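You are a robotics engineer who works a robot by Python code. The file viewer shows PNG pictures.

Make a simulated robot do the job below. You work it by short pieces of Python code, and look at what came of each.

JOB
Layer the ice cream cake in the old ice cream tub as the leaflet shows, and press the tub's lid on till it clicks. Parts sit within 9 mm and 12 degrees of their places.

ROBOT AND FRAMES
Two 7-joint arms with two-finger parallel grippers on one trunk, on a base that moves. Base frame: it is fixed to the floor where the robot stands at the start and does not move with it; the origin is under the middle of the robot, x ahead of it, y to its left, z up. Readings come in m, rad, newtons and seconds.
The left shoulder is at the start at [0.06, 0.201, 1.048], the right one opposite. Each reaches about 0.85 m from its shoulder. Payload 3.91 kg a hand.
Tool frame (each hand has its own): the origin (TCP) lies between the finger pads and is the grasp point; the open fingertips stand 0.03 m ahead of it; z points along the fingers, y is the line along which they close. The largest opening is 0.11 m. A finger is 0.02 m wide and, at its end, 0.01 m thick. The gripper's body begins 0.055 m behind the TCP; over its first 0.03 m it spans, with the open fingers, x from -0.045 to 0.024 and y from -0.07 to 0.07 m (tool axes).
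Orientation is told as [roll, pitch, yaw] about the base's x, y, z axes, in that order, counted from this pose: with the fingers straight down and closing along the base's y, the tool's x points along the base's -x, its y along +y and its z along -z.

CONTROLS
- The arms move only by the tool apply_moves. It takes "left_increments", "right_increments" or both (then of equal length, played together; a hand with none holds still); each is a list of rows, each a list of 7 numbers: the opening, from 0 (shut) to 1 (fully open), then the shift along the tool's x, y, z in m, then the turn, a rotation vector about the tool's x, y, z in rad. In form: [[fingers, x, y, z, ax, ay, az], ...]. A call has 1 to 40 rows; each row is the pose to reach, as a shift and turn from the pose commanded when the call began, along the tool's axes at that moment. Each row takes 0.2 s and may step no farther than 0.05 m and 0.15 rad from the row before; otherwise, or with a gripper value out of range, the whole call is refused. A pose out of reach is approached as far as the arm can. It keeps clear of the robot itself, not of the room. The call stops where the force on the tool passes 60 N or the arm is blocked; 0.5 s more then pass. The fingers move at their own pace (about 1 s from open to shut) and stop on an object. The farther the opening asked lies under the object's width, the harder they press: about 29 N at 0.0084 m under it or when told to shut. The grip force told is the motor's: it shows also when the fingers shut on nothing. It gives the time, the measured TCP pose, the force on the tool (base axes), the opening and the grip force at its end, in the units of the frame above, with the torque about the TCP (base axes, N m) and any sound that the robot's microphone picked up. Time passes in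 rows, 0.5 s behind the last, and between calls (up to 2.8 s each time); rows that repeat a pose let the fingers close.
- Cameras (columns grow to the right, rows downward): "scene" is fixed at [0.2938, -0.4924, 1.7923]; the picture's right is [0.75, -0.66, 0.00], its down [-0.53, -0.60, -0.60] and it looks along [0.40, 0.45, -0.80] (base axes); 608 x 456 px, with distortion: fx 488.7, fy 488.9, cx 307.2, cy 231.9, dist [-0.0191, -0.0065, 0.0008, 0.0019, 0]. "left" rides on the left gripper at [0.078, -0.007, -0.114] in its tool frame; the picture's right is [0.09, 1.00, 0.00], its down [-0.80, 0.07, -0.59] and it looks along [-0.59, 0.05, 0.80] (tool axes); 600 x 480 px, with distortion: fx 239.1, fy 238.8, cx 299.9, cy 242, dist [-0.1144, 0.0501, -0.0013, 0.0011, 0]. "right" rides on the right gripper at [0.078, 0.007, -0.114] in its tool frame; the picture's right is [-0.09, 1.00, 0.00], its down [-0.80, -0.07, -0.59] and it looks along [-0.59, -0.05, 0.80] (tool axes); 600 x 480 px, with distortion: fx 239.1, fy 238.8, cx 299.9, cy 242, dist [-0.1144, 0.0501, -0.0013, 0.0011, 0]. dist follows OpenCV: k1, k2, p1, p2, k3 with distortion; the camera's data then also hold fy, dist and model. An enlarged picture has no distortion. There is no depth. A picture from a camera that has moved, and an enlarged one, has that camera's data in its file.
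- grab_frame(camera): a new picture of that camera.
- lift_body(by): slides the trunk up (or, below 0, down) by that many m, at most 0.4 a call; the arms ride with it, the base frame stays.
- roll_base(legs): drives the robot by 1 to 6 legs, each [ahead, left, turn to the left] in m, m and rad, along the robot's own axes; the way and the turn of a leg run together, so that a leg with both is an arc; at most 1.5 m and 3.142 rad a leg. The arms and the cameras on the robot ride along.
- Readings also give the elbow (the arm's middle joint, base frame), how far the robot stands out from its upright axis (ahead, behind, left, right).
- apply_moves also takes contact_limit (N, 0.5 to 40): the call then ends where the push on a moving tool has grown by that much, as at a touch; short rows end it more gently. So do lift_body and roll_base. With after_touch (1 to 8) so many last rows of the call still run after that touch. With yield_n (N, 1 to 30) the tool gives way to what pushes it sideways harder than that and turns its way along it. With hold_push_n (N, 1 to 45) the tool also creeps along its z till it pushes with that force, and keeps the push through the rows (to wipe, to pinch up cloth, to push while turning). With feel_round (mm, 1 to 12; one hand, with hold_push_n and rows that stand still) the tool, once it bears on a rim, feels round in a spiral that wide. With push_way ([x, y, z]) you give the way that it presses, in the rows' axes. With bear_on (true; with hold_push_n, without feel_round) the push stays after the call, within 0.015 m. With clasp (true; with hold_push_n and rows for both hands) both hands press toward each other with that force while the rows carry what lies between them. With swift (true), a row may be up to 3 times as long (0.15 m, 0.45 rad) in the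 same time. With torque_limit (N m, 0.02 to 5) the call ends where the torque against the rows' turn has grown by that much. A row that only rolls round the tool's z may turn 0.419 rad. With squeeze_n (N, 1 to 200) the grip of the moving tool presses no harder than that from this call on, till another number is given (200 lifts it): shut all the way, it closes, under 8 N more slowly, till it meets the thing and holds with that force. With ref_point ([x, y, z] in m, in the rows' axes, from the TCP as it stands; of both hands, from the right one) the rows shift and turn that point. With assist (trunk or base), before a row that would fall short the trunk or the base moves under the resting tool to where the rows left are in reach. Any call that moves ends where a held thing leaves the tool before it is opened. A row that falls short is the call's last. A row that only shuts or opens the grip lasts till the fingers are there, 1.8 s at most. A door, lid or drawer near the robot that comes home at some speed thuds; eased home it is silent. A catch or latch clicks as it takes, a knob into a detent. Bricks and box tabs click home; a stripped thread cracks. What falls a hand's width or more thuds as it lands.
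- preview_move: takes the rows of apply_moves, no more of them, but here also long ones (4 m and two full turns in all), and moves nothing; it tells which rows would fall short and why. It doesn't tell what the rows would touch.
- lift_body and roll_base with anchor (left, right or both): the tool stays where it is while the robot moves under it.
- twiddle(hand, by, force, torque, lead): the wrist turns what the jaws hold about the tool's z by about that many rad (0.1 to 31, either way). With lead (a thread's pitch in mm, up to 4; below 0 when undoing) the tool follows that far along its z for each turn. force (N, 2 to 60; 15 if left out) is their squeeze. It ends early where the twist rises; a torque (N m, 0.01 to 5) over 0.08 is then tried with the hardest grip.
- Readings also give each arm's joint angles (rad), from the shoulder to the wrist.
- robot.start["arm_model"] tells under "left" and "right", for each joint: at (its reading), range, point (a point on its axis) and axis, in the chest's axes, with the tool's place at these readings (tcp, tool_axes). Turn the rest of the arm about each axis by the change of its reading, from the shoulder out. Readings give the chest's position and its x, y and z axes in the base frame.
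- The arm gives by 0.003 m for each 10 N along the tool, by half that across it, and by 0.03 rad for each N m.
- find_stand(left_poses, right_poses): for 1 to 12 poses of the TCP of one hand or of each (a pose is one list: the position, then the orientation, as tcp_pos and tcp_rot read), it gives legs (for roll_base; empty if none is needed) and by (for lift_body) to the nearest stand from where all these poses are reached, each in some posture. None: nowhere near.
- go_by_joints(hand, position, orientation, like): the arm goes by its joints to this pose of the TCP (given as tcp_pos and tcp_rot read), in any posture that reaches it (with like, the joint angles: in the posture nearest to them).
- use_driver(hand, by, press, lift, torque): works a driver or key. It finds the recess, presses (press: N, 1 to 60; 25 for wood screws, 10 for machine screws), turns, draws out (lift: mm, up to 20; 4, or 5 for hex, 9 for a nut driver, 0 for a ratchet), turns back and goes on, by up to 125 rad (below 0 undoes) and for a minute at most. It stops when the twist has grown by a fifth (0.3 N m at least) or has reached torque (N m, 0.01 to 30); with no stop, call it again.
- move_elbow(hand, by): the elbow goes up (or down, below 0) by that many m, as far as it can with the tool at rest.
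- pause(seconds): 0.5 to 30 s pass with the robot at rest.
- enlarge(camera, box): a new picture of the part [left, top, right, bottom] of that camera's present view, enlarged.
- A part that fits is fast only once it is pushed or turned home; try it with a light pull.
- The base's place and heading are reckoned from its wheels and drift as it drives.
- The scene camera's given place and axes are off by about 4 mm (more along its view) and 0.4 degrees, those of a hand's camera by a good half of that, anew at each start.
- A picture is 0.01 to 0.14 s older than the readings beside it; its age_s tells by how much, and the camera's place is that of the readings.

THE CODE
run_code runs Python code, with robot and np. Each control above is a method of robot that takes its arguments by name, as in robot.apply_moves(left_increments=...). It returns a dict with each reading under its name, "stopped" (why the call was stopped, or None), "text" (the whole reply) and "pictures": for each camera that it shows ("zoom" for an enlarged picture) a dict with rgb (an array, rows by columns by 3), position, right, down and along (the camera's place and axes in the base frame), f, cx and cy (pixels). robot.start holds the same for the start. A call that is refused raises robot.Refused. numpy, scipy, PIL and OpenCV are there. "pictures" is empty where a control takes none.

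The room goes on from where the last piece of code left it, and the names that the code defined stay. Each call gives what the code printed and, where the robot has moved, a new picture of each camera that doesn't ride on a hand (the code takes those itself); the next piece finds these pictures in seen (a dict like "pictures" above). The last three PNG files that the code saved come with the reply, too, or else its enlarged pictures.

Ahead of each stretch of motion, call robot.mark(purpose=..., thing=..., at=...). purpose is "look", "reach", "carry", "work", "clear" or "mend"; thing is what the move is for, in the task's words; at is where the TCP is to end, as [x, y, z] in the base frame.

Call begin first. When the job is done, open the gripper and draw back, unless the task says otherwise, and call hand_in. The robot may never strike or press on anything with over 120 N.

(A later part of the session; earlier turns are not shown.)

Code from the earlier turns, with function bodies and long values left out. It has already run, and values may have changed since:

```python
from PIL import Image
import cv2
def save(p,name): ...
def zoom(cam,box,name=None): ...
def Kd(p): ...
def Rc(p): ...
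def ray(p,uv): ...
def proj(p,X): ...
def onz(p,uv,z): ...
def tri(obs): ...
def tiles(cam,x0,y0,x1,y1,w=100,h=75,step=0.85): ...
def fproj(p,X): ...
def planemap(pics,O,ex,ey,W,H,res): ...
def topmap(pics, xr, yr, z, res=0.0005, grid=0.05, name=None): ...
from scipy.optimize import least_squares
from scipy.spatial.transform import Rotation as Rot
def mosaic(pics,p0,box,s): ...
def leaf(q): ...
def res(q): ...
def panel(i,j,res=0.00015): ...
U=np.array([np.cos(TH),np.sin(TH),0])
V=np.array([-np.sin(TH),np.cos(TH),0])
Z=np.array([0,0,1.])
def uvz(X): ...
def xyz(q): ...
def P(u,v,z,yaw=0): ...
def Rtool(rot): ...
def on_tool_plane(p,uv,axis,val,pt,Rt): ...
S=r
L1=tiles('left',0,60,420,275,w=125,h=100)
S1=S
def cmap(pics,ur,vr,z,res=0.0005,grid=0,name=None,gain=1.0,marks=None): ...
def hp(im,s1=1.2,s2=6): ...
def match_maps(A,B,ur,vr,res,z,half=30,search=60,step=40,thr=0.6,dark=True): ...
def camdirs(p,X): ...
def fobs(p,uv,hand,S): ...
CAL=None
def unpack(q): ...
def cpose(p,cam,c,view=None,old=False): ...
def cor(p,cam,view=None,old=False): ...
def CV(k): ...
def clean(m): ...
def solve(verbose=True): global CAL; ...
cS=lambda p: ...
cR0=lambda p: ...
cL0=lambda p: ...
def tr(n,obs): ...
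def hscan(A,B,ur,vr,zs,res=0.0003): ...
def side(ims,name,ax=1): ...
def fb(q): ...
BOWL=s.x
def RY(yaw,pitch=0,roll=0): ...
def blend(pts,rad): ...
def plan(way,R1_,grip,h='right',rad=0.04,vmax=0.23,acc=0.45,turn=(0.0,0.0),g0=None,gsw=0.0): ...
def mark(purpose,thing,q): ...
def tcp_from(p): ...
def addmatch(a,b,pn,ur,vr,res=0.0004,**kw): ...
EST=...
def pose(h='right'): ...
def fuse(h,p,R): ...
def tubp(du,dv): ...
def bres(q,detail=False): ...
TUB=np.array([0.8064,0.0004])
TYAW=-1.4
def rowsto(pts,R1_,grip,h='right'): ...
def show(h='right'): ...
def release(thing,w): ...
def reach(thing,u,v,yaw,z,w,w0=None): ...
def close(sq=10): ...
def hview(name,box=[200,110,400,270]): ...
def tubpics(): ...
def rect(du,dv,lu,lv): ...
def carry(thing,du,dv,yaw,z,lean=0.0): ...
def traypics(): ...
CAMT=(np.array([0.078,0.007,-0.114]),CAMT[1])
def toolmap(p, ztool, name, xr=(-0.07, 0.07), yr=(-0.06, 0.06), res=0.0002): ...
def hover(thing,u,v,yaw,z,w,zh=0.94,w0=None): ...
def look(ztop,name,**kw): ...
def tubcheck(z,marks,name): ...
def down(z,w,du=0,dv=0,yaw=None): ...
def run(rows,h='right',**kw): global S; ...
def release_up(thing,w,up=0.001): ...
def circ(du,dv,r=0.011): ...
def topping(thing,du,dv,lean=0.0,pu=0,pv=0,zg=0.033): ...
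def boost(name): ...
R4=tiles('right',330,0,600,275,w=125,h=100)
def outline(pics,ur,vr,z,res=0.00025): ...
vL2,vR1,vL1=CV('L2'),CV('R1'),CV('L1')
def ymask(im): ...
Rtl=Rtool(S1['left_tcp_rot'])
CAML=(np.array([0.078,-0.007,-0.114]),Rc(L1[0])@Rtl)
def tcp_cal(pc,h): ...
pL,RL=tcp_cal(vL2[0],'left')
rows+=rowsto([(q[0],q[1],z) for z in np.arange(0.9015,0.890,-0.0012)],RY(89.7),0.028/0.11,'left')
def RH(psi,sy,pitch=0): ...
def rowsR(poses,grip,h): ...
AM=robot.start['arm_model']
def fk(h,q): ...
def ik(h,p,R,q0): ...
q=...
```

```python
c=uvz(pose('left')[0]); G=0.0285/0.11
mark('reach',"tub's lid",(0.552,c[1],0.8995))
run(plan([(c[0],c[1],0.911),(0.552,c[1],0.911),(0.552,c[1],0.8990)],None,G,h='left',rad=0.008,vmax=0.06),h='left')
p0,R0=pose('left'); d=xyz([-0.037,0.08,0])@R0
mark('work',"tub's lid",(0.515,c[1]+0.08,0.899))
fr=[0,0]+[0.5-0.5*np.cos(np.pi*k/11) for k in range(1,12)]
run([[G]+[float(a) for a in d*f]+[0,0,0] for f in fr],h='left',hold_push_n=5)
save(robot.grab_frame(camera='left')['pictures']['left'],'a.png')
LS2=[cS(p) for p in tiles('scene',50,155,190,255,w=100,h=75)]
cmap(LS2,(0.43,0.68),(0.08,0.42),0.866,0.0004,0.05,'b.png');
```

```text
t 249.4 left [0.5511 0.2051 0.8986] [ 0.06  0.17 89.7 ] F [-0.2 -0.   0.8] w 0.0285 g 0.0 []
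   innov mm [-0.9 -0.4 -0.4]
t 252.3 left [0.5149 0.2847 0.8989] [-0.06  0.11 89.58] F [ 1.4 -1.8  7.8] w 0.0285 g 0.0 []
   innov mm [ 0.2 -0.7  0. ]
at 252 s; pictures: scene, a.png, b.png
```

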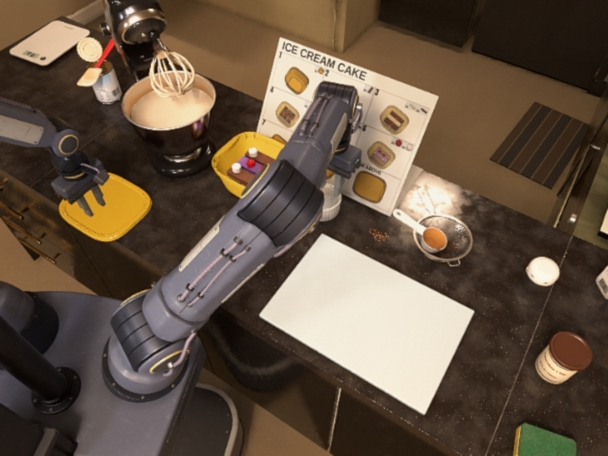

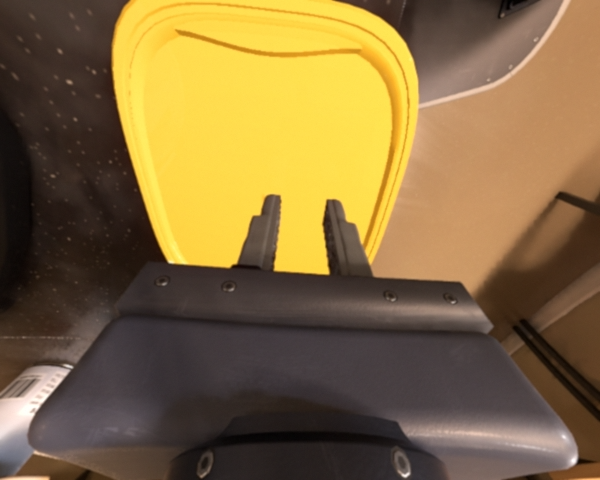

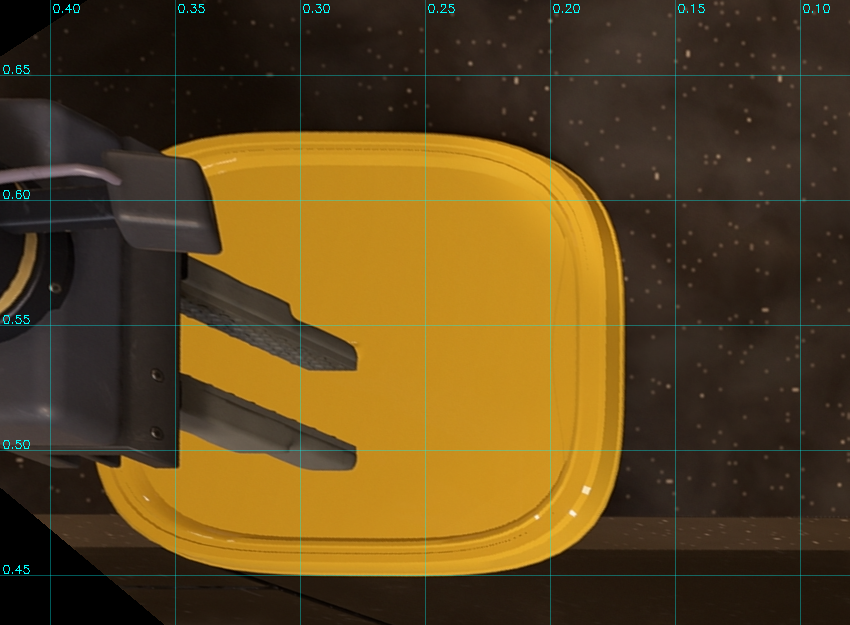

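```python
import itertools
def boxpts(x,y,z,n=4): return np.array(list(itertools.product(np.linspace(*x,n),np.linspace(*y,n),np.linspace(*z,n))))
def handpts(w):
    return np.r_[boxpts((-.01,.01),(w/2,w/2+.015),(-.055,.03)),boxpts((-.01,.01),(-w/2-.015,-w/2),(-.055,.03)),boxpts((-.045,.024),(-.07,.07),(-.11,-.055)),boxpts((.03,.1),(-.025,.025),(-.14,-.095)),boxpts((-.055,.055),(-.055,.055),(-.26,-.12))]
def sweep(rows,h,w):
    p0,R0=pose(h); H=handpts(w)
    return [uvz(p0+R0@np.array(r[1:4])+H@(R0@Rot.from_rotvec(r[4:]).as_matrix()).T) for r in rows]
RL=RH(45,-1); zz=uvz(RL[:,2]); TIP=np.array([0.462,0.273,0.8643]); GP=TIP-0.03*zz; SO=GP-0.045*zz
c=uvz(pose('left')[0])
rows=plan([(c[0],c[1],0.965),(SO[0],SO[1],0.955),SO],RL,0.036/0.11,h='left',turn=(0.025,0.04),rad=0.04)
cl=[np.maximum(0.451-X[:,0],X[:,2]-0.8695).min() for X in sweep(rows,'left',0.036)]
print(len(rows),np.round(cl,3)); pv=robot.preview_move(left_increments=rows+rowsR([(GP,RL)],0.33,'left'))['text']; print(pv)
assert 'every row' in pv and min(cl[1:])>0.008
mark('reach',"tub's lid",GP)
run(rows,h='left'); print(S['left_joint angles'],uvz(S['left_elbow']))
save(robot.grab_frame(camera='left')['pictures']['left'],'a.png')
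zoom('scene',[0,160,170,288],'b.png');
```

```text
18 [0.008 0.029 0.043 0.05  0.051 0.049 0.047 0.045 0.044 0.043 0.041 0.037 0.029 0.017 0.014 0.014 0.014 0.014]
every row is in reach
t 256.6 left [0.408  0.3256 0.8629] [-89.95   0.11  45.12] F [0.7 0.6 0.1] w 0.0354 g 0.0 []
   innov mm [-1.  -0.4 -1.4]
[1.044, 0.92, 0.077, 2.108, 0.984, 1.265, -1.587] [0.1981 0.5385 1.1604]
at 257 s; pictures: scene, a.png, b.png
```

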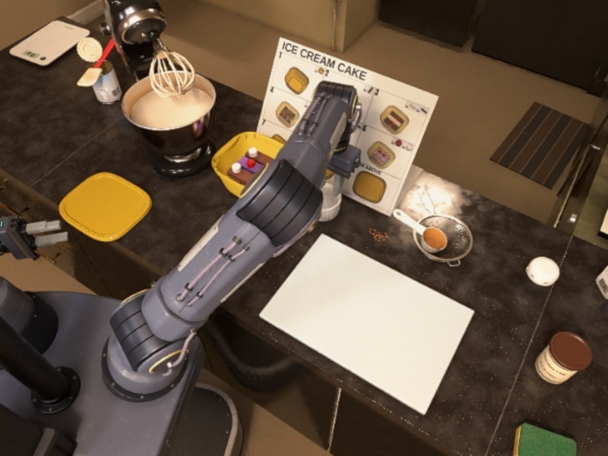

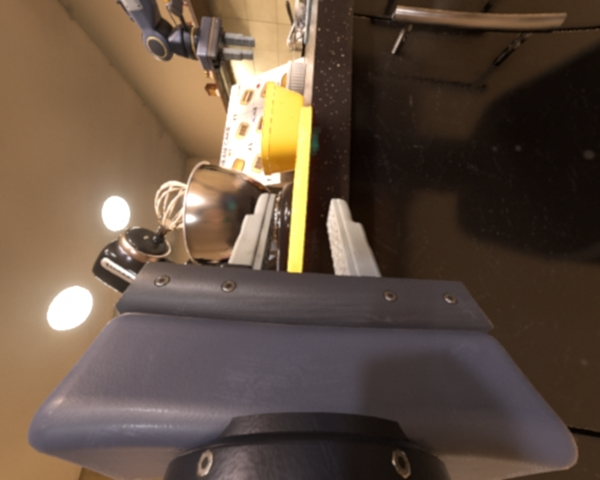

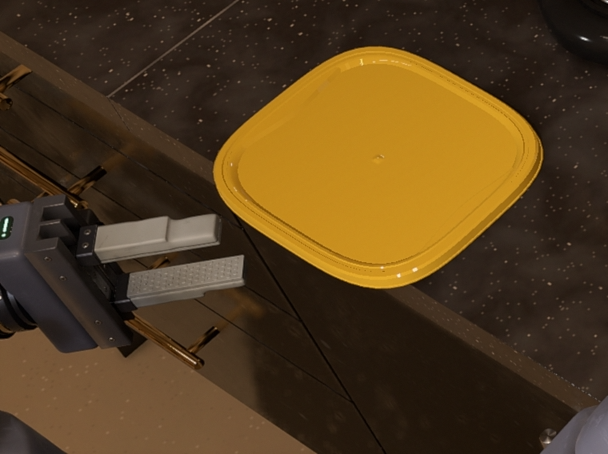

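```python
def toolcam(p,h):
    o,R=(CAML if h=='left' else CAMT); q=dict(p); R2_=Rot.from_rotvec(CAL[h][3:]).as_matrix()@R
    p0,R0=pose(h); Rw=R2_@R0.T
    q.update(position=p0+R0@(o+CAL[h][:3]@R),right=Rw[0],down=Rw[1],along=Rw[2]); return q
def frontmap(pics,u,vr,zr,res,name,grid=0.01):
    W=int((vr[1]-vr[0])/res);H=int((zr[1]-zr[0])/res)
    im=planemap(pics,xyz([u,vr[1],zr[1]]),-V,-Z,W,H,res).copy()
    for z in np.arange(np.ceil(zr[0]/grid)*grid,zr[1],grid):
        i=int(round((zr[1]-z)/res))
        if i<H: im[i,::3]=(0,255,255); cv2.putText(im,'%.3f'%z,(2,i-2),0,0.4,(0,255,255),1)
    for v in np.arange(np.ceil(vr[0]/0.02)*0.02,vr[1],0.02):
        j=int(round((vr[1]-v)/res))
        if j<W: im[::3,j]=(0,255,255); cv2.putText(im,'%.2f'%v,(j+2,12),0,0.4,(0,255,255),1)
    Image.fromarray(im).save(name)
L3v=[toolcam(p,'left') for p in tiles('left',230,60,370,275,w=140,h=112)]
print(uvz(pose('left')[0]))
frontmap(L3v,0.4525,(0.18,0.36),(0.835,0.895),0.00018,'a.png',0.005)
frontmap(L3v,0.721,(-0.15,0.2),(0.85,1.07),0.00035,'b.png')
LS2=[cS(p) for p in tiles('scene',50,165,160,245,w=100,h=75)]
cmap(LS2,(0.43,0.65),(0.16,0.40),0.8683,0.00025,0.05,'c.png');
```

```text
[0.4083 0.3257 0.8633]
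at 257 s; pictures: a.png, b.png, c.png
```

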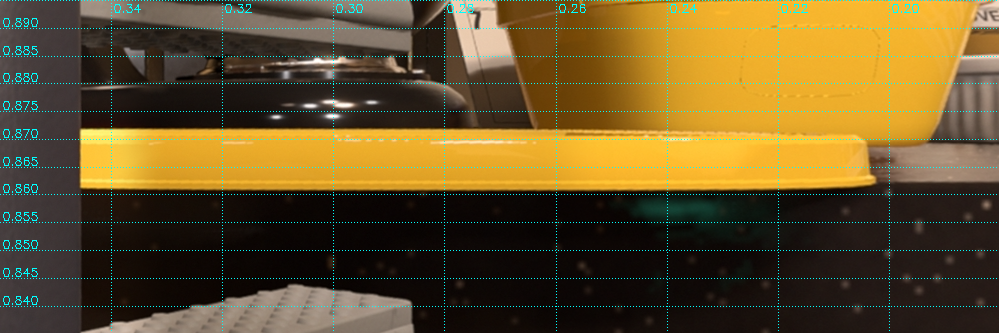

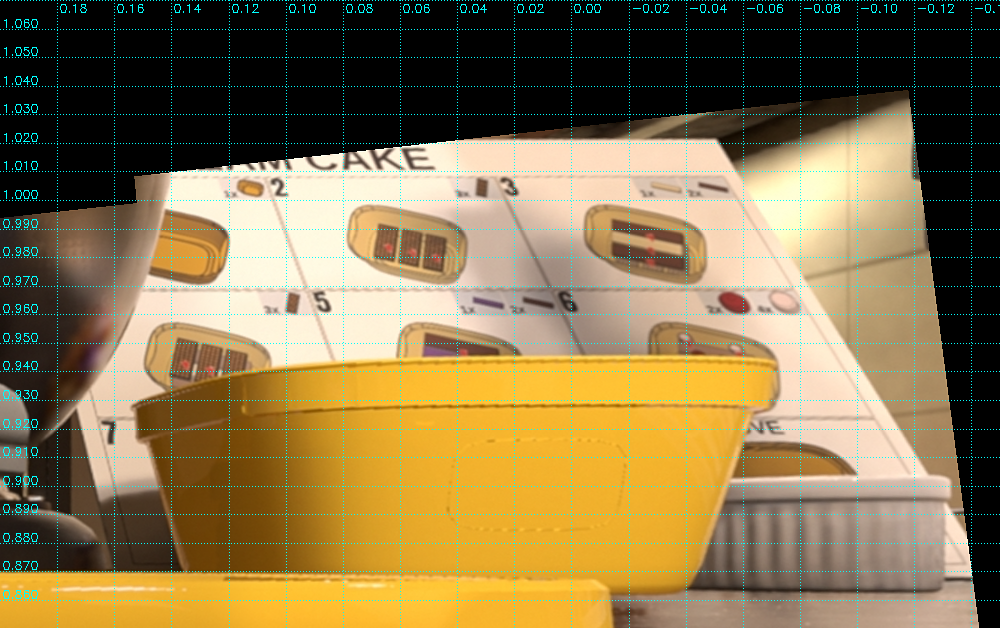

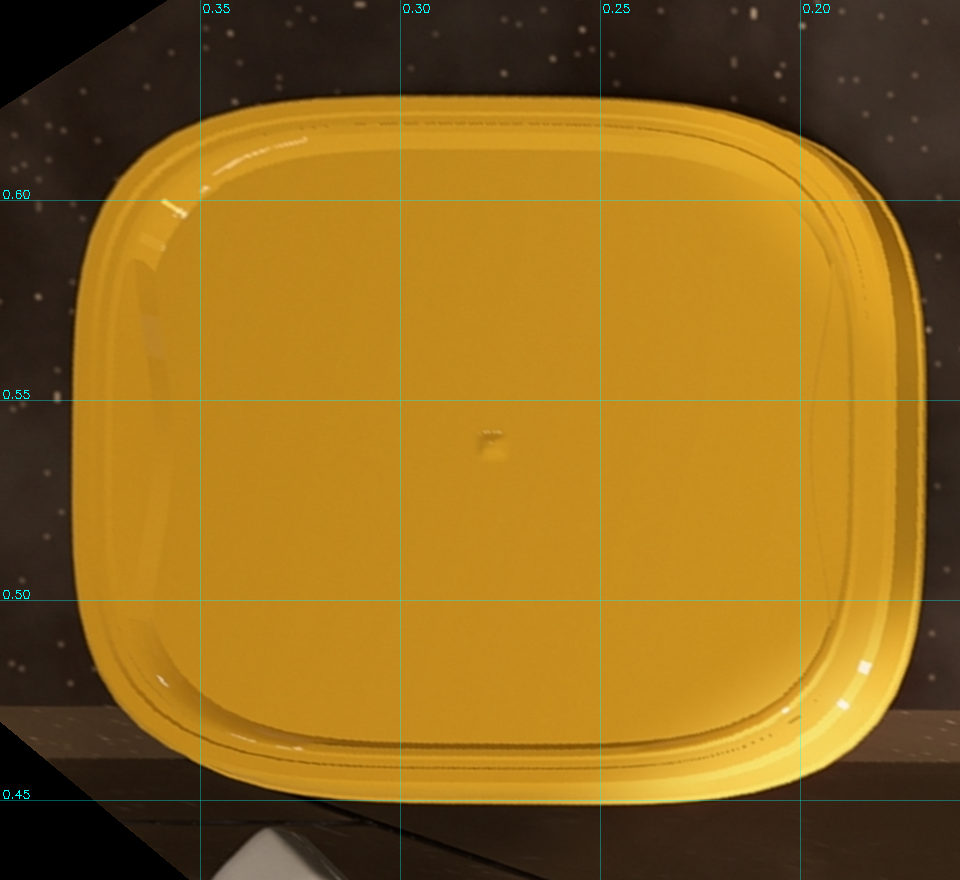

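```python
EST['left'][0]=EST['left'][0]-[0,0,0.0015]
TIP=np.array([0.4625,0.272,0.8650]); GP=TIP-0.03*zz
run(plan([GP],RL,0.0354/0.11,h='left',vmax=0.025),h='left',contact_limit=4); assert S['stopped'] is None
zoom('left',[230,130,390,258],'a.png')
run([[0,0,0,0,0,0,0]],h='left',squeeze_n=200)
zoom('left',[230,130,390,258],'b.png')
zoom('scene',[20,160,160,265],'c.png');
```

```text
t 259.0 left [0.4399 0.2942 0.8665] [-90.01  -0.06  45.  ] F [-0.7 -0.2 -0.9] w 0.0354 g 0.0 []
   innov mm [-1.4  1.   1.5]
t 259.9 left [0.4399 0.2939 0.866 ] [-90.01   0.06  45.  ] F [-1.1 -0.8  0. ] w 0.0085 g 28.5 []
   innov mm [-0.9  0.3  0.5]
at 260 s; pictures: scene, a.png, b.png, c.png
```

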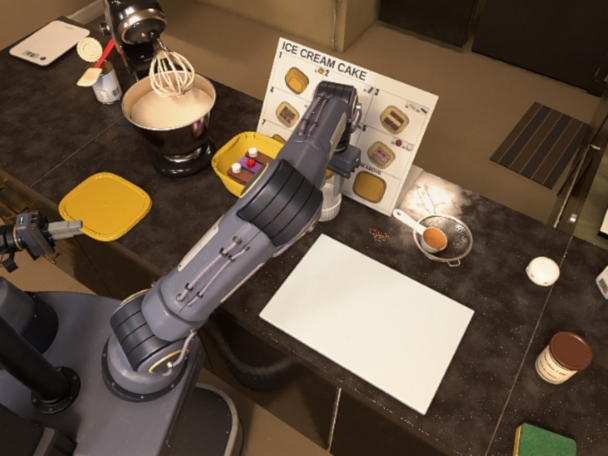

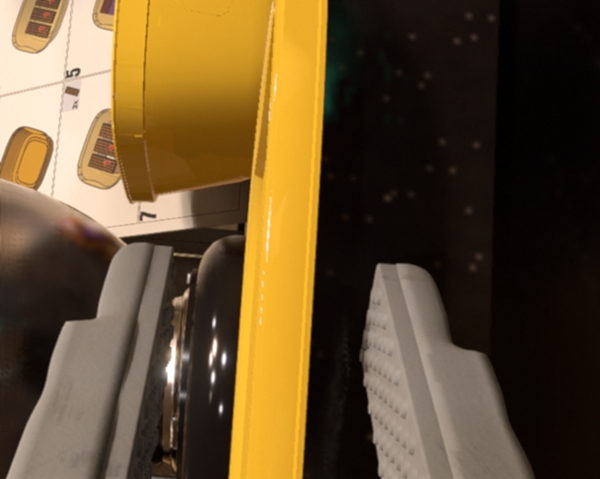

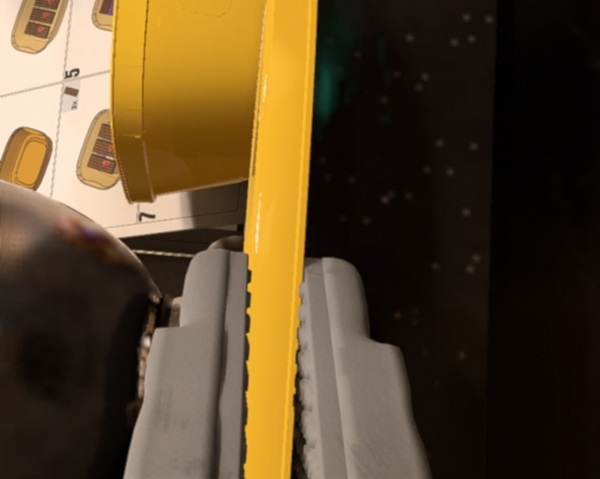

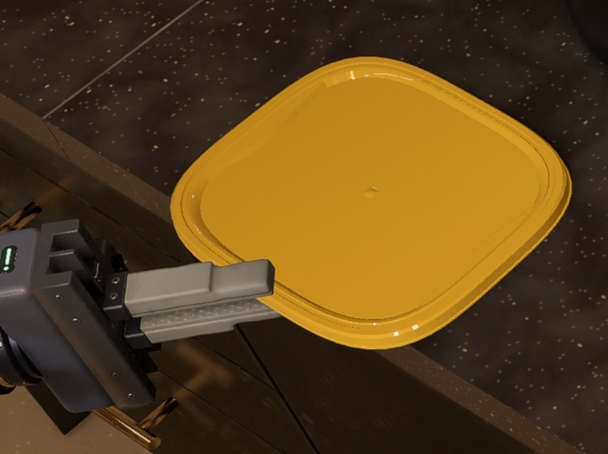

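```python
GP0=uvz(pose('left')[0]); LOFF=np.array([0.5386,0.279,GP0[2]])-GP0; print(GP0,LOFF)
mark('carry',"tub's lid",(TUB[0]-LOFF[0],TUB[1]-LOFF[1],0.96))
run(plan([GP0+[0,0,0.045]],None,0,h='left',vmax=0.06),h='left')
zoom('left',[200,0,400,270],'a.png')
LS3=[cS(p) for p in tiles('scene',40,150,160,240,w=100,h=75)]
cmap(LS3,(0.43,0.65),(0.16,0.40),0.8683+0.045,0.00025,0.05,'c.png'); print(S['left_wrist_torque'])
```

```text
[0.4407 0.2936 0.8656] [ 0.0979 -0.0146  0.    ]
t 261.3 left [0.4401 0.2957 0.9138] [-89.95   0.06  45.  ] F [0.1 0.5 0.3] w 0.0085 g 29.2 []
   innov mm [-0.6  2.1  3.2]
[0.01, 0.03, -0.02]
at 261 s; pictures: scene, a.png, c.png
```

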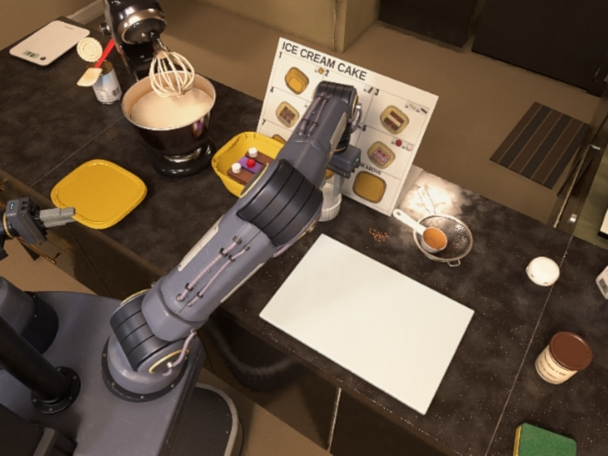

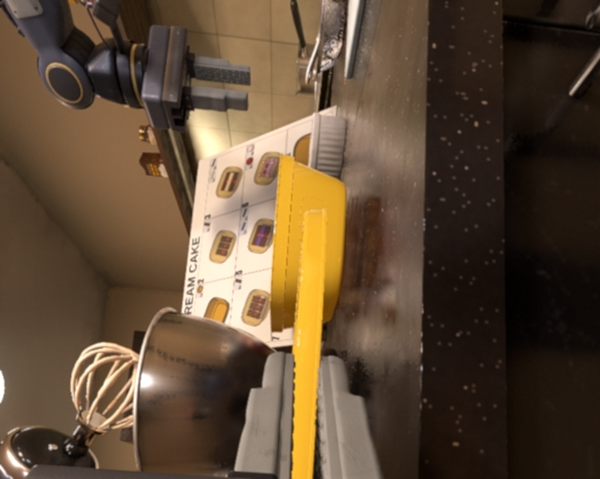

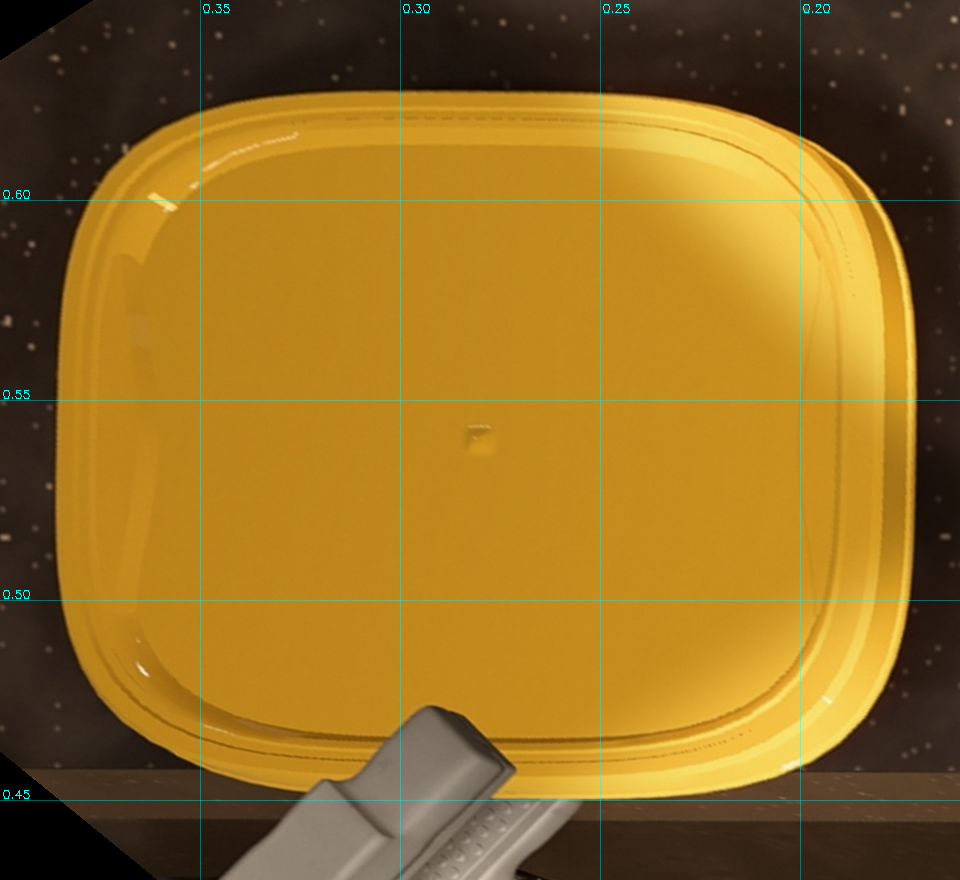

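```python
PITCH=4.0
RL2=Rot.from_rotvec(Z*np.radians(-0.8)).as_matrix()@RH(45,-1,PITCH)
LIDT=xyz(LOFF)@RL   # lid centre in tool axes
TC=np.array([0.8072,0.0006]); HP=np.r_[TC+[0.001,0]-uvz(RL2@LIDT)[:2],0.976]; print(HP)
c=uvz(pose('left')[0])
rows=plan([(c[0]+0.005,c[1],0.975),(0.565,0.03,0.985),(HP[0],HP[1],0.985),HP],RL2,0,h='left',rad=[0.03,0.05,0.02],vmax=0.15,acc=0.3,turn=(0.3,0))
ring=np.c_[(outline(vL1,(0.481,0.68),(0.085,0.325),0.863)[2]-[0.5746,0.2043])[::20],np.zeros(len(outline(vL1,(0.481,0.68),(0.085,0.325),0.863)[2][::20]))]
RINGT=xyz(ring)@RL+LIDT
p0,R0=pose('left')
Ls=[uvz(p0+R0@np.array(r[1:4])+RINGT@(R0@Rot.from_rotvec(r[4:]).as_matrix()).T) for r in rows]; Hs=sweep(rows,'left',0.01)
cm=[min(np.linalg.norm(X[:,:2]-BOWL[:2],axis=1).min(),9)-BOWL[3] for X in Ls]; ch=[np.linalg.norm(X[:,:2]-BOWL[:2],axis=1).min()-BOWL[3] for X in Hs]
cc=[np.maximum(0.476-X[:,0],X[:,2]-0.86).min() for X in Hs]
print(len(rows),np.round(cm,3),np.round(ch,3),np.round(cc,3),sep='\n')
pv=robot.preview_move(left_increments=rows+rowsR([(HP-[0,0,0.018],RL2),(HP-[0.05,0,0.018],RL2)],0,'left'))['text']; print(pv)
assert 'every row' in pv and min(cm)>0.005 and min(ch)>0.02 and min(cc)>0.005
run(rows,h='left')
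save(robot.grab_frame(camera='right')['pictures']['right'],'a.png')
zoom('left',[200,60,440,270],'b.png')
zoom('scene',[170,110,320,222],'c.png');
```

```text
[0.7108 0.0166 0.976 ]
20
[ 0.038  0.037  0.033  0.021  0.008 -0.004 -0.015 -0.022 -0.025 -0.021 -0.012  0.     0.007  0.008  0.007  0.009  0.011  0.012  0.013  0.013]
[0.2   0.199 0.194 0.18  0.167 0.156 0.149 0.144 0.143 0.146 0.142 0.136 0.123 0.104 0.082 0.061 0.043 0.032 0.027 0.026]
[0.038 0.041 0.037 0.046 0.047 0.048 0.049 0.05  0.051 0.052 0.053 0.054 0.055 0.055 0.055 0.056 0.056 0.054 0.05  0.047]
every row is in reach
Traceback (most recent call last):
  File "code70", line 16, in <module>
    assert 'every row' in pv and min(cm)>0.005 and min(ch)>0.02 and min(cc)>0.005
           ^^^^^^^^^^^^^^^^^^^^^^^^^^^^^^^^^^^^^^^^^^^^^^^^^^^^^^^^^^^^^^^^^^^^^^
AssertionError
at 261 s; pictures: scene
```

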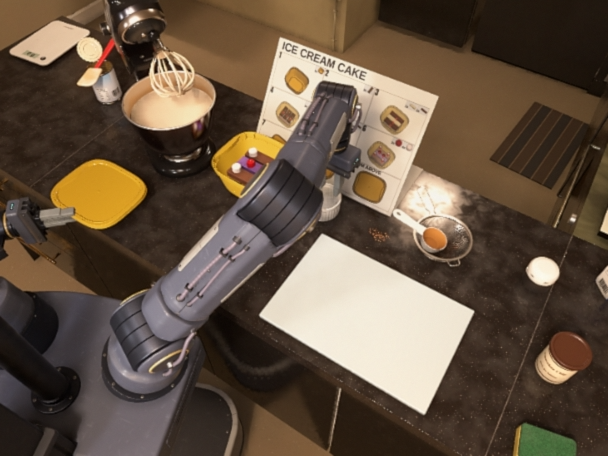

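```python
def lidpath(way,rad):
    rows=plan(way,RL2,0,h='left',rad=rad,vmax=0.15,acc=0.3,turn=(0.3,0))
    p0,R0=pose('left')
    Ls=[uvz(p0+R0@np.array(r[1:4])+RINGT@(R0@Rot.from_rotvec(r[4:]).as_matrix()).T) for r in rows]; Hs=sweep(rows,'left',0.01)
    cm=min(np.linalg.norm(X[:,:2]-BOWL[:2],axis=1).min()-BOWL[3] for X in Ls); ch=min(np.linalg.norm(X[:,:2]-BOWL[:2],axis=1).min()-BOWL[3] for X in Hs)
    pv=robot.preview_move(left_increments=rows+rowsR([(HP-[0,0,0.018],RL2),(HP-[0.05,0,0.018],RL2)],0,'left'))['text']; print(round(cm,3),round(ch,3),pv)
    return rows,('every row' in pv and cm>0.01 and ch>0.02)
for a,b in (((0.47,0.16),(0.555,0.0)),((0.475,0.15),(0.565,0.005))):
    rows,ok=lidpath([(c[0]+0.008,c[1]-0.01,0.965),(a[0],a[1],0.98),(b[0],b[1],0.985),(HP[0],HP[1],0.985),HP],[0.03,0.05,0.05,0.02])
    if ok: break
if ok:
    run(rows,h='left')
    save(robot.grab_frame(camera='right')['pictures']['right'],'a.png')
    zoom('left',[200,60,440,270],'b.png')
    zoom('scene',[170,110,320,222],'c.png')
```

```text
0.005 0.026 every row is in reach
0.002 0.026 every row is in reach
at 261 s; pictures: scene
```

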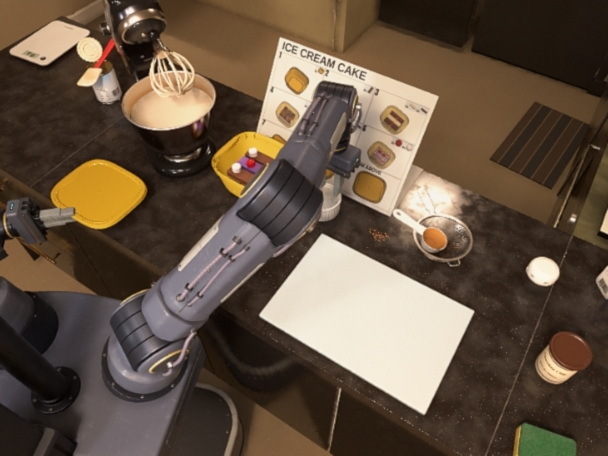

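```python
for a,b in (((0.462,0.155),(0.545,0.0)),((0.463,0.16),(0.55,-0.005)),((0.465,0.14),(0.55,0.0))):
    rows,ok=lidpath([(c[0]+0.005,c[1]-0.01,0.965),(a[0],a[1],0.975),(b[0],b[1],0.982),(HP[0],HP[1],0.985),HP],[0.03,0.05,0.05,0.02])
    if ok: break
if ok:
    run(rows,h='left')
    save(robot.grab_frame(camera='right')['pictures']['right'],'a.png')
    zoom('left',[200,60,440,270],'b.png')
    zoom('scene',[170,110,320,222],'c.png')
```

```text
0.013 0.026 every row is in reach
t 266.4 left [0.7116 0.0164 0.9749] [-87.03   2.52  44.43] F [0.5 0.6 0.4] w 0.0084 g 29.0 []
   innov mm [ 0.8 -0.1 -1.1]
at 266 s; pictures: scene, a.png, b.png, c.png
```

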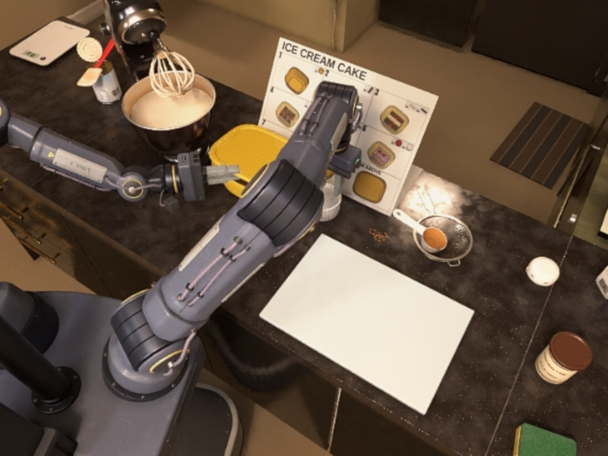

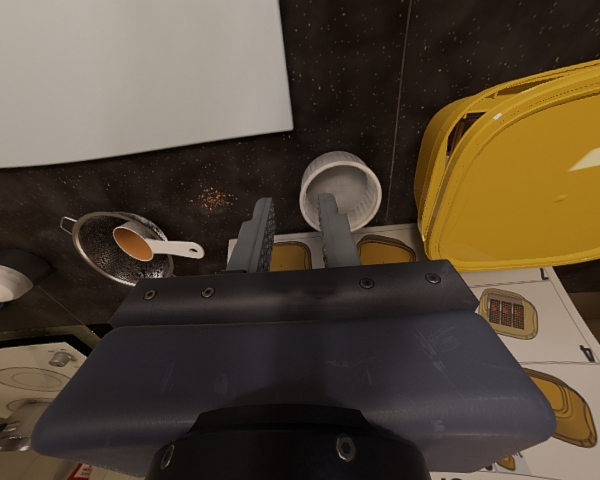

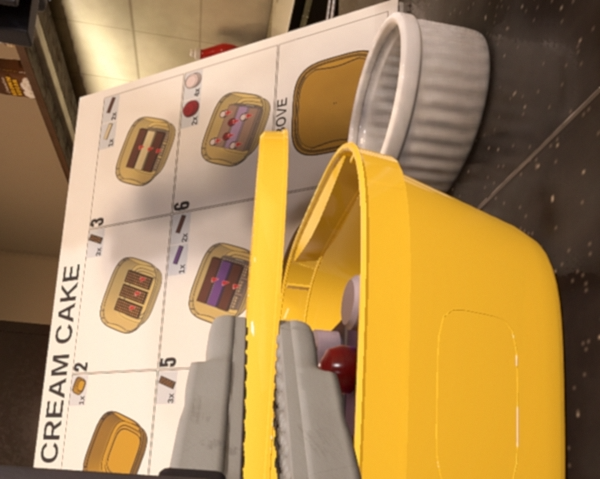

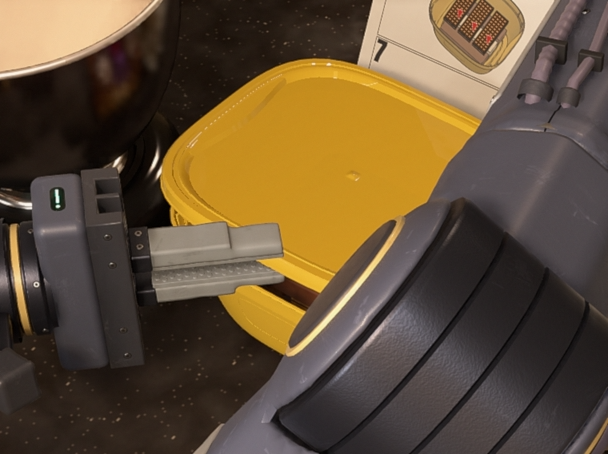

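```python
def rview():
    T=tiles('right',330,0,600,275,w=150,h=120)
    for p in T: p.update({k:R4[0][k] for k in ('position','right','down','along')})
    return [cor(p,'right','R4') for p in T]
vR4=CV('R4'); vS=CV('S'); R5=rview(); S5=[cS(p) for p in tiles('scene',200,115,310,215,w=100,h=75)]
ur,vr=(0.6,0.8),(-0.22,0.05)
m=match_maps(cmap(R5,ur,vr,0.859,0.0004),cmap(vR4,ur,vr,0.859,0.0004),ur,vr,0.0004,0.859,search=15,half=24); print('cam shift',len(m),np.median(uvz(m[:,1]-m[:,0]),0))
def sup(a,b,n=4.2,N=200):
    t=np.linspace(0,2*np.pi,N,endpoint=False); return np.c_[a*np.sign(np.cos(t))*abs(np.cos(t))**(2/n),b*np.sign(np.sin(t))*abs(np.sin(t))**(2/n)]
def place2(P2,c,yaw): a=np.radians(yaw); return P2@np.array([[np.cos(a),np.sin(a)],[-np.sin(a),np.cos(a)]])+c
RIM=[place2(sup(0.0857,0.102),TC,TYAW)]
for n,v_ in (('t1.bmp',vS),('t2.bmp',vR4)): cmap(v_,(0.71,0.905),(-0.115,0.115),0.943,0.00025,0,n,marks=RIM)
side(['t1.bmp','t2.bmp'],'a.png')
def lidmap(pics,zc,pitch,name,marks):
    res=0.00025; s=np.tan(np.radians(pitch)); O=xyz([0.905,0.115,zc-(0.905-TC[0])*s])
    im=planemap(pics,O,-V,-U+Z*s,920,780,res).copy()
    for m in marks:
        pp=np.c_[(0.115-m[:,1])/res,(0.905-m[:,0])/res]; cv2.polylines(im,[np.round(pp*16).astype(np.int32)],True,(0,0,255),1,cv2.LINE_AA,4)
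    cv2.drawMarker(im,(int((0.115-TC[1])/res),int((0.905-TC[0])/res)),(0,0,255),markerSize=8)
    Image.fromarray(im).save(name)
p0,R0=pose('left'); lc=uvz(p0+R0@LIDT); print(lc)
LTOP=[place2(sup(0.0862,0.1028),TC,TYAW)]
for n,v_ in (('t1.bmp',S5),('t2.bmp',R5)): lidmap(v_,lc[2]+0.0045,4,n,LTOP)
side(['t1.bmp','t2.bmp'],'b.png')
```

```text
cam shift 57 [ 0.0005 -0.0004  0.    ]
[0.8088 0.0006 0.9684]
at 266 s; pictures: a.png, b.png
```

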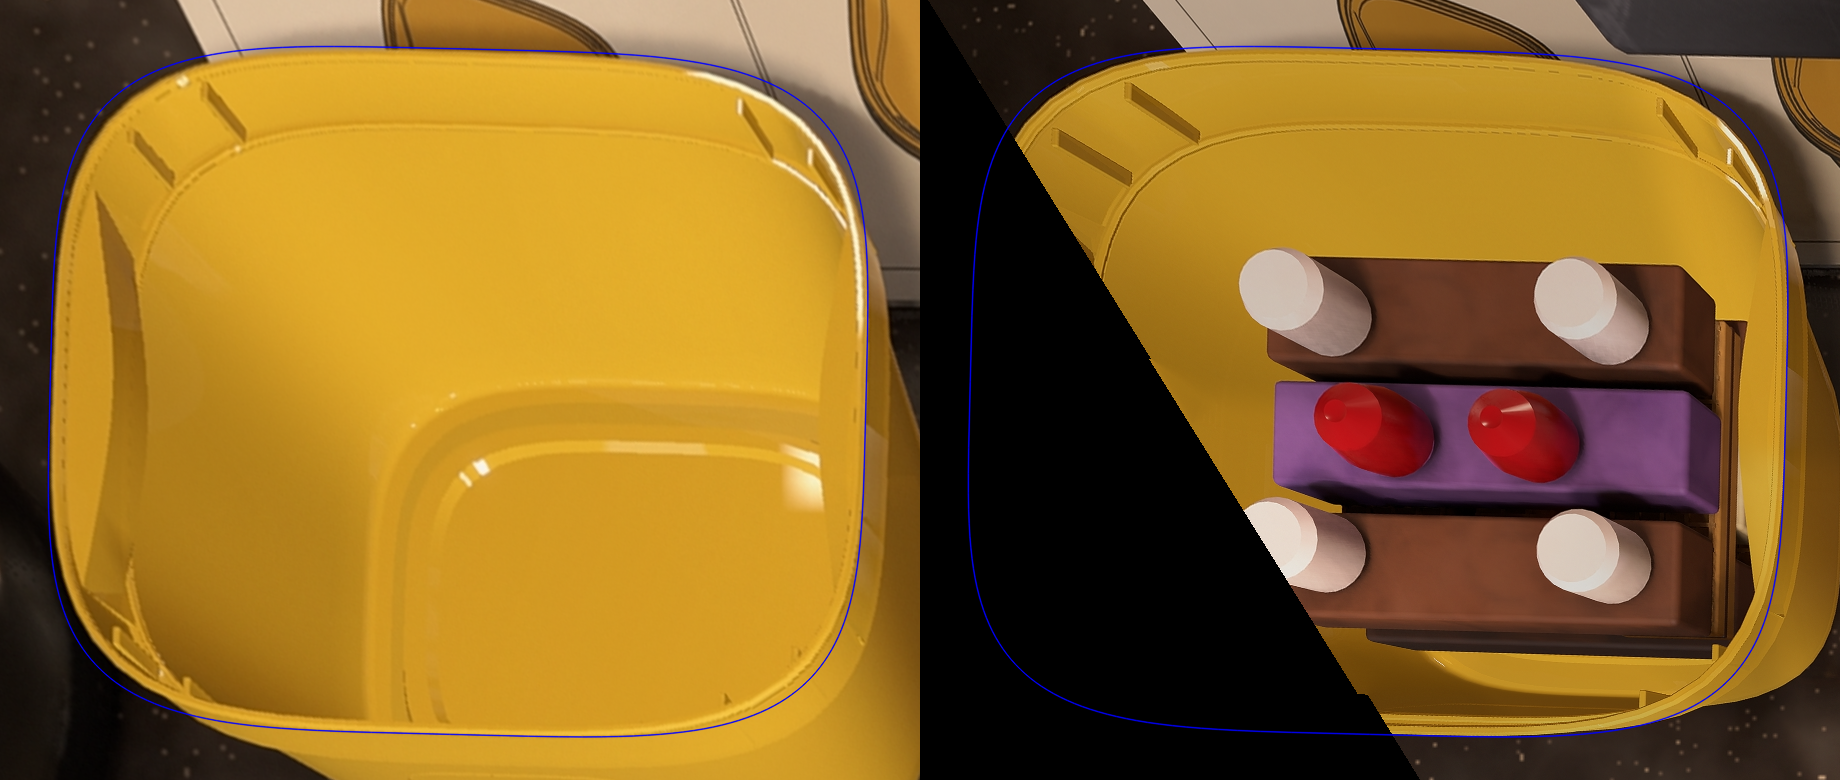

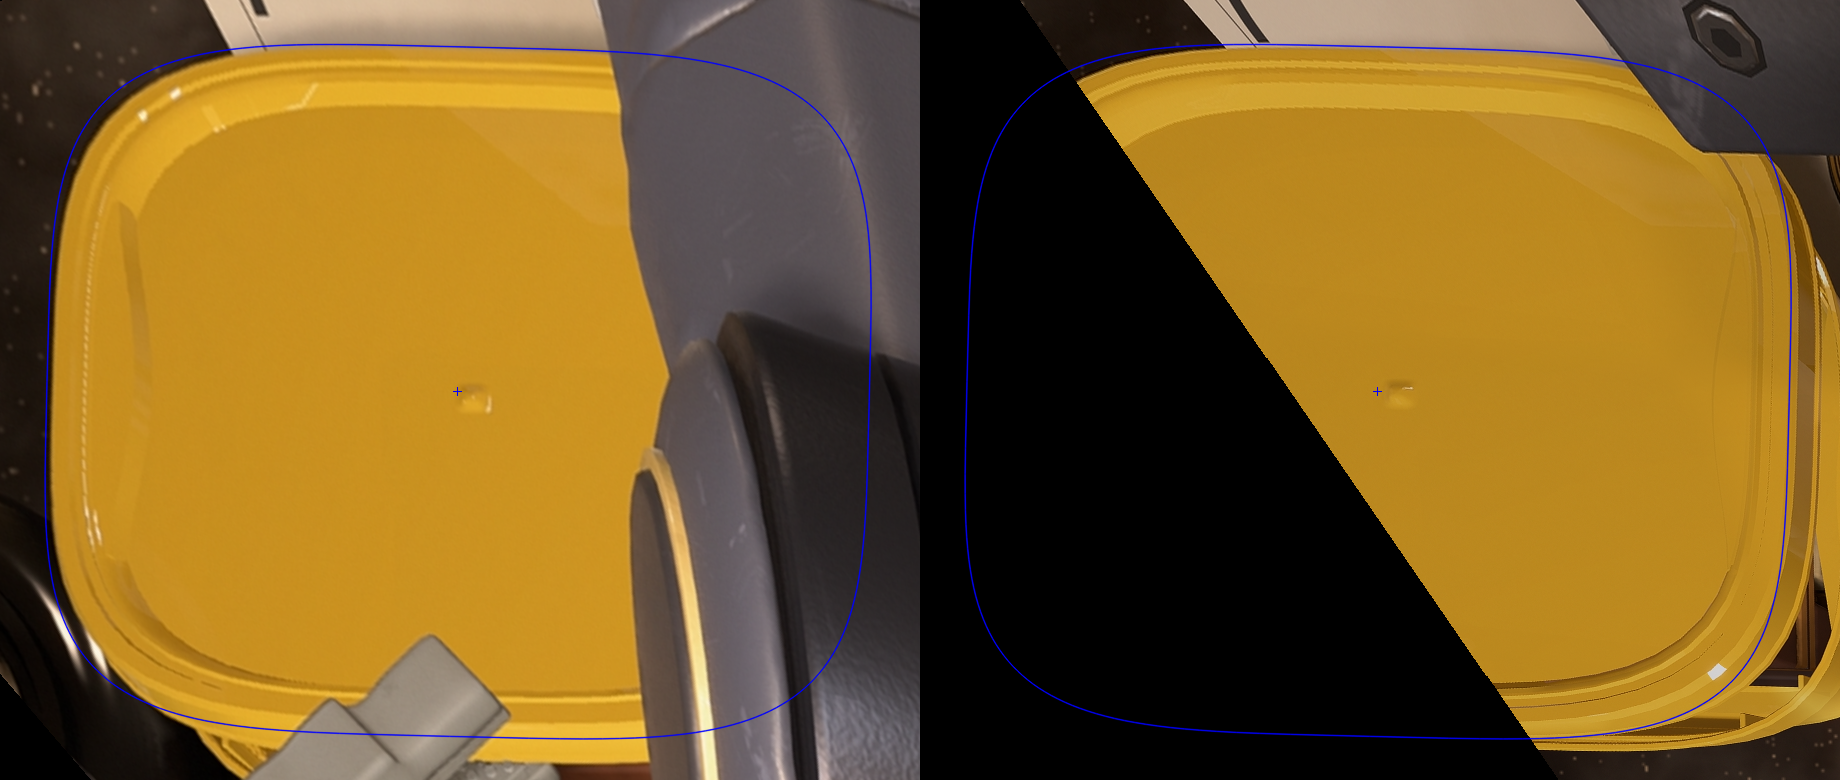

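```python
p0,R0=pose('left'); lc=uvz(p0+R0@LIDT)
RL3=Rot.from_rotvec(Z*np.radians(-0.6)).as_matrix()@Rot.from_rotvec(V*np.radians(0.9)).as_matrix()@R0
q=lc[:2]+[0.0005,0.0012]-uvz(RL3@LIDT)[:2]
pts=[(q[0],q[1],z) for z in (0.973,0.970,0.9675,0.9655,0.964,0.9625,0.9613,0.9603)]
run(rowsto(pts,RL3,0,'left'),h='left',contact_limit=2); print(S['left_wrist_torque'])
R5=rview(); S5=[cS(p) for p in tiles('scene',200,115,310,215,w=100,h=75)]
p0,R0=pose('left'); lc=uvz(p0+R0@LIDT); print(lc)
TC=np.array([0.8070,0.0002]); LTOP=[place2(sup(0.0862,0.1028,3.7),TC,TYAW)]
for n,v_ in (('t1.bmp',S5),('t2.bmp',R5)): lidmap(v_,lc[2]+0.0045,4.9,n,LTOP)
side(['t1.bmp','t2.bmp'],'a.png')
zoom('left',[270,115,410,227],'b.png'); zoom('right',[400,90,600,280],'c.png');
```

```text
t 268.2 left [0.7115 0.0182 0.9613] [-86.69   3.27  43.69] F [-0.6 -0.7 -1. ] w 0.0084 g 29.1 []
   innov mm [-0.6 -0.5  1. ]
[-0.01, 0.01, 0.01]
[0.8091 0.0016 0.9524]
at 268 s; pictures: scene, a.png, b.png, c.png
```

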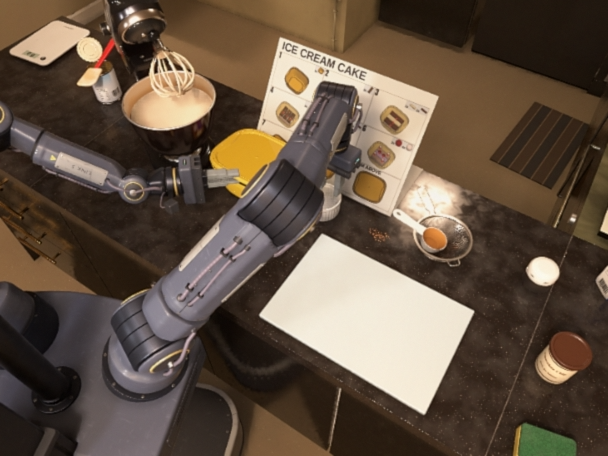

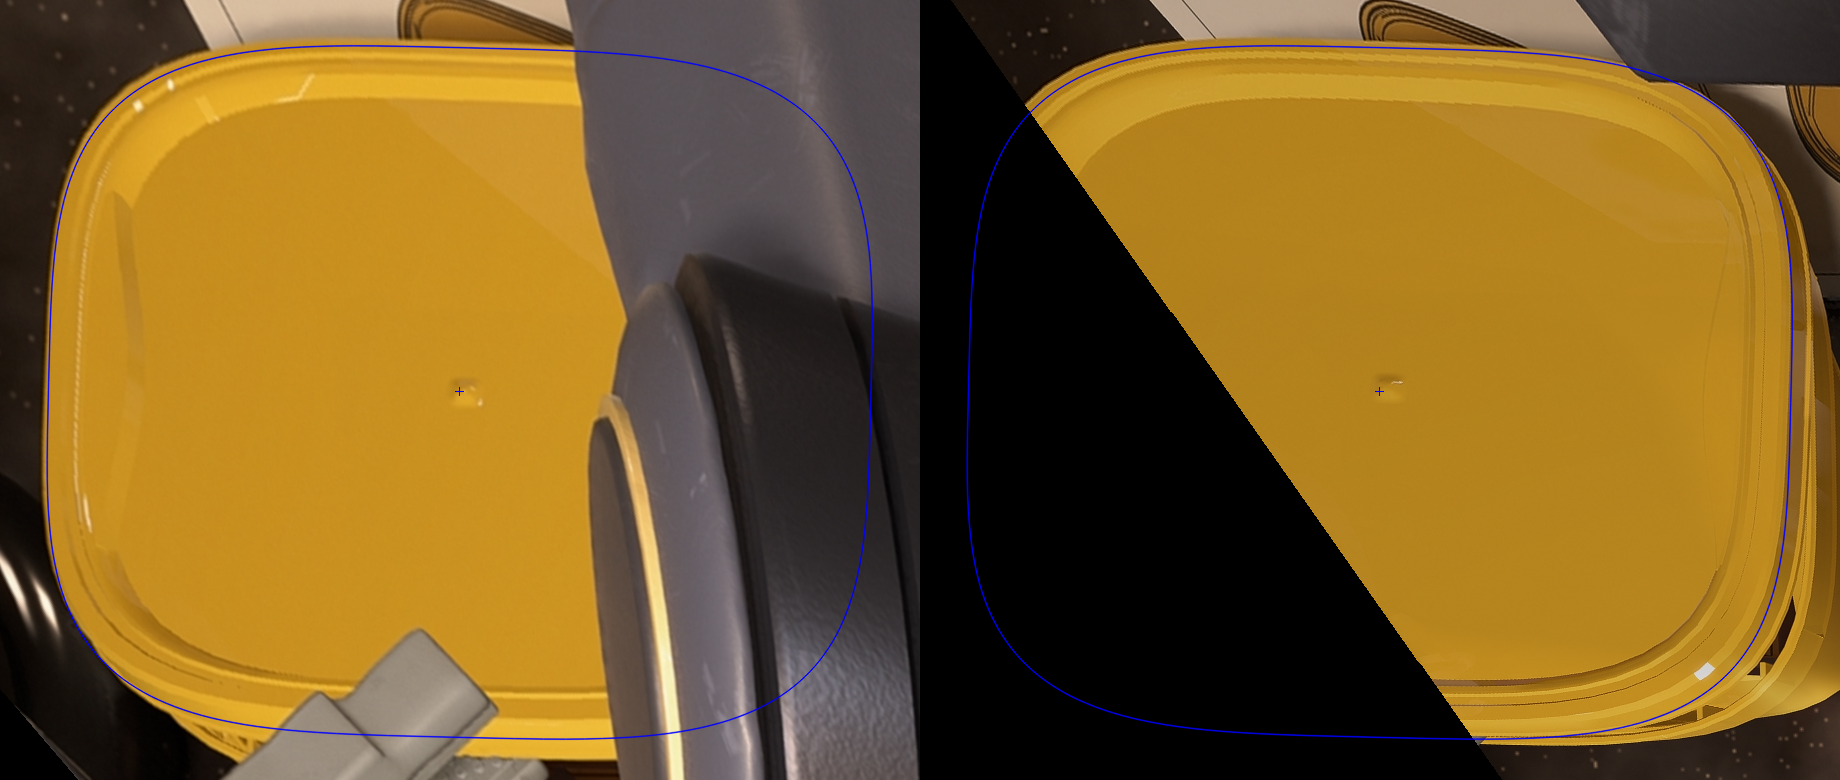

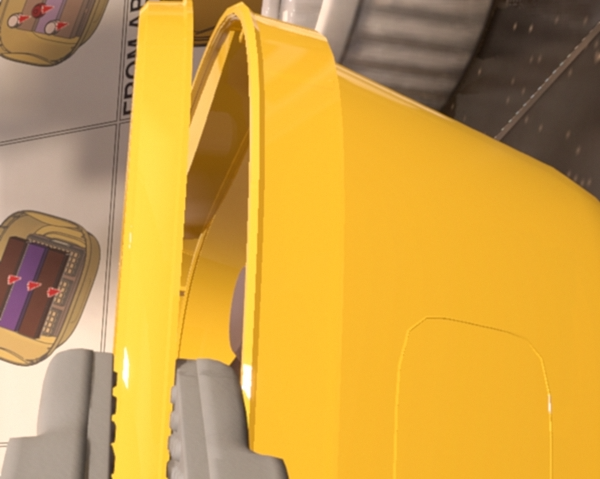

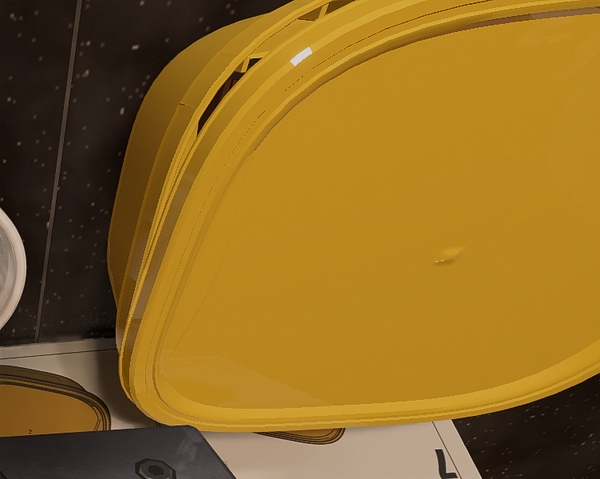

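```python
c=uvz(pose('left')[0]); G=0.017/0.11
back=np.array([-np.cos(np.radians(TYAW)),-np.sin(np.radians(TYAW)),0.07])
c1=c+[0,-0.0004,0.0033]
pts=[c1,c1,c1]+[c1+back*d for d in (0.002,0.006,0.011,0.016,0.021,0.026,0.033)]
e=pts[-1]; pts+=[e+np.array([-0.055,0.02,0])*f for f in (0.18,0.45,0.72,0.92,1)]
rows=rowsto(pts,None,G,'left'); pv=robot.preview_move(left_increments=rows)['text']; print(pv); assert 'every row' in pv
mark('clear',"tub's lid",pts[-1])
run(rows,h='left')
R5=rview(); S5=[cS(p) for p in tiles('scene',200,115,310,215,w=100,h=75)]
for n,v_ in (('t1.bmp',S5),('t2.bmp',R5)): lidmap(v_,0.949,0,n,LTOP)
side(['t1.bmp','t2.bmp'],'a.png')
L5=[toolcam(p,'left') for p in tiles('left',250,100,400,275,w=150,h=120)]
frontmap(L5,0.721,(-0.10,0.14),(0.90,0.98),0.0002,'b.png',0.005)
zoom('right',[400,70,600,270],'c.png');
```

```text
every row is in reach
t 271.6 left [0.6236 0.0393 0.9673] [-86.57   3.27  43.86] F [0.2 0.8 1. ] w 0.0176 g 0.1 []
   innov mm [-0.4  0.4  1. ]
at 272 s; pictures: scene, a.png, b.png, c.png
```

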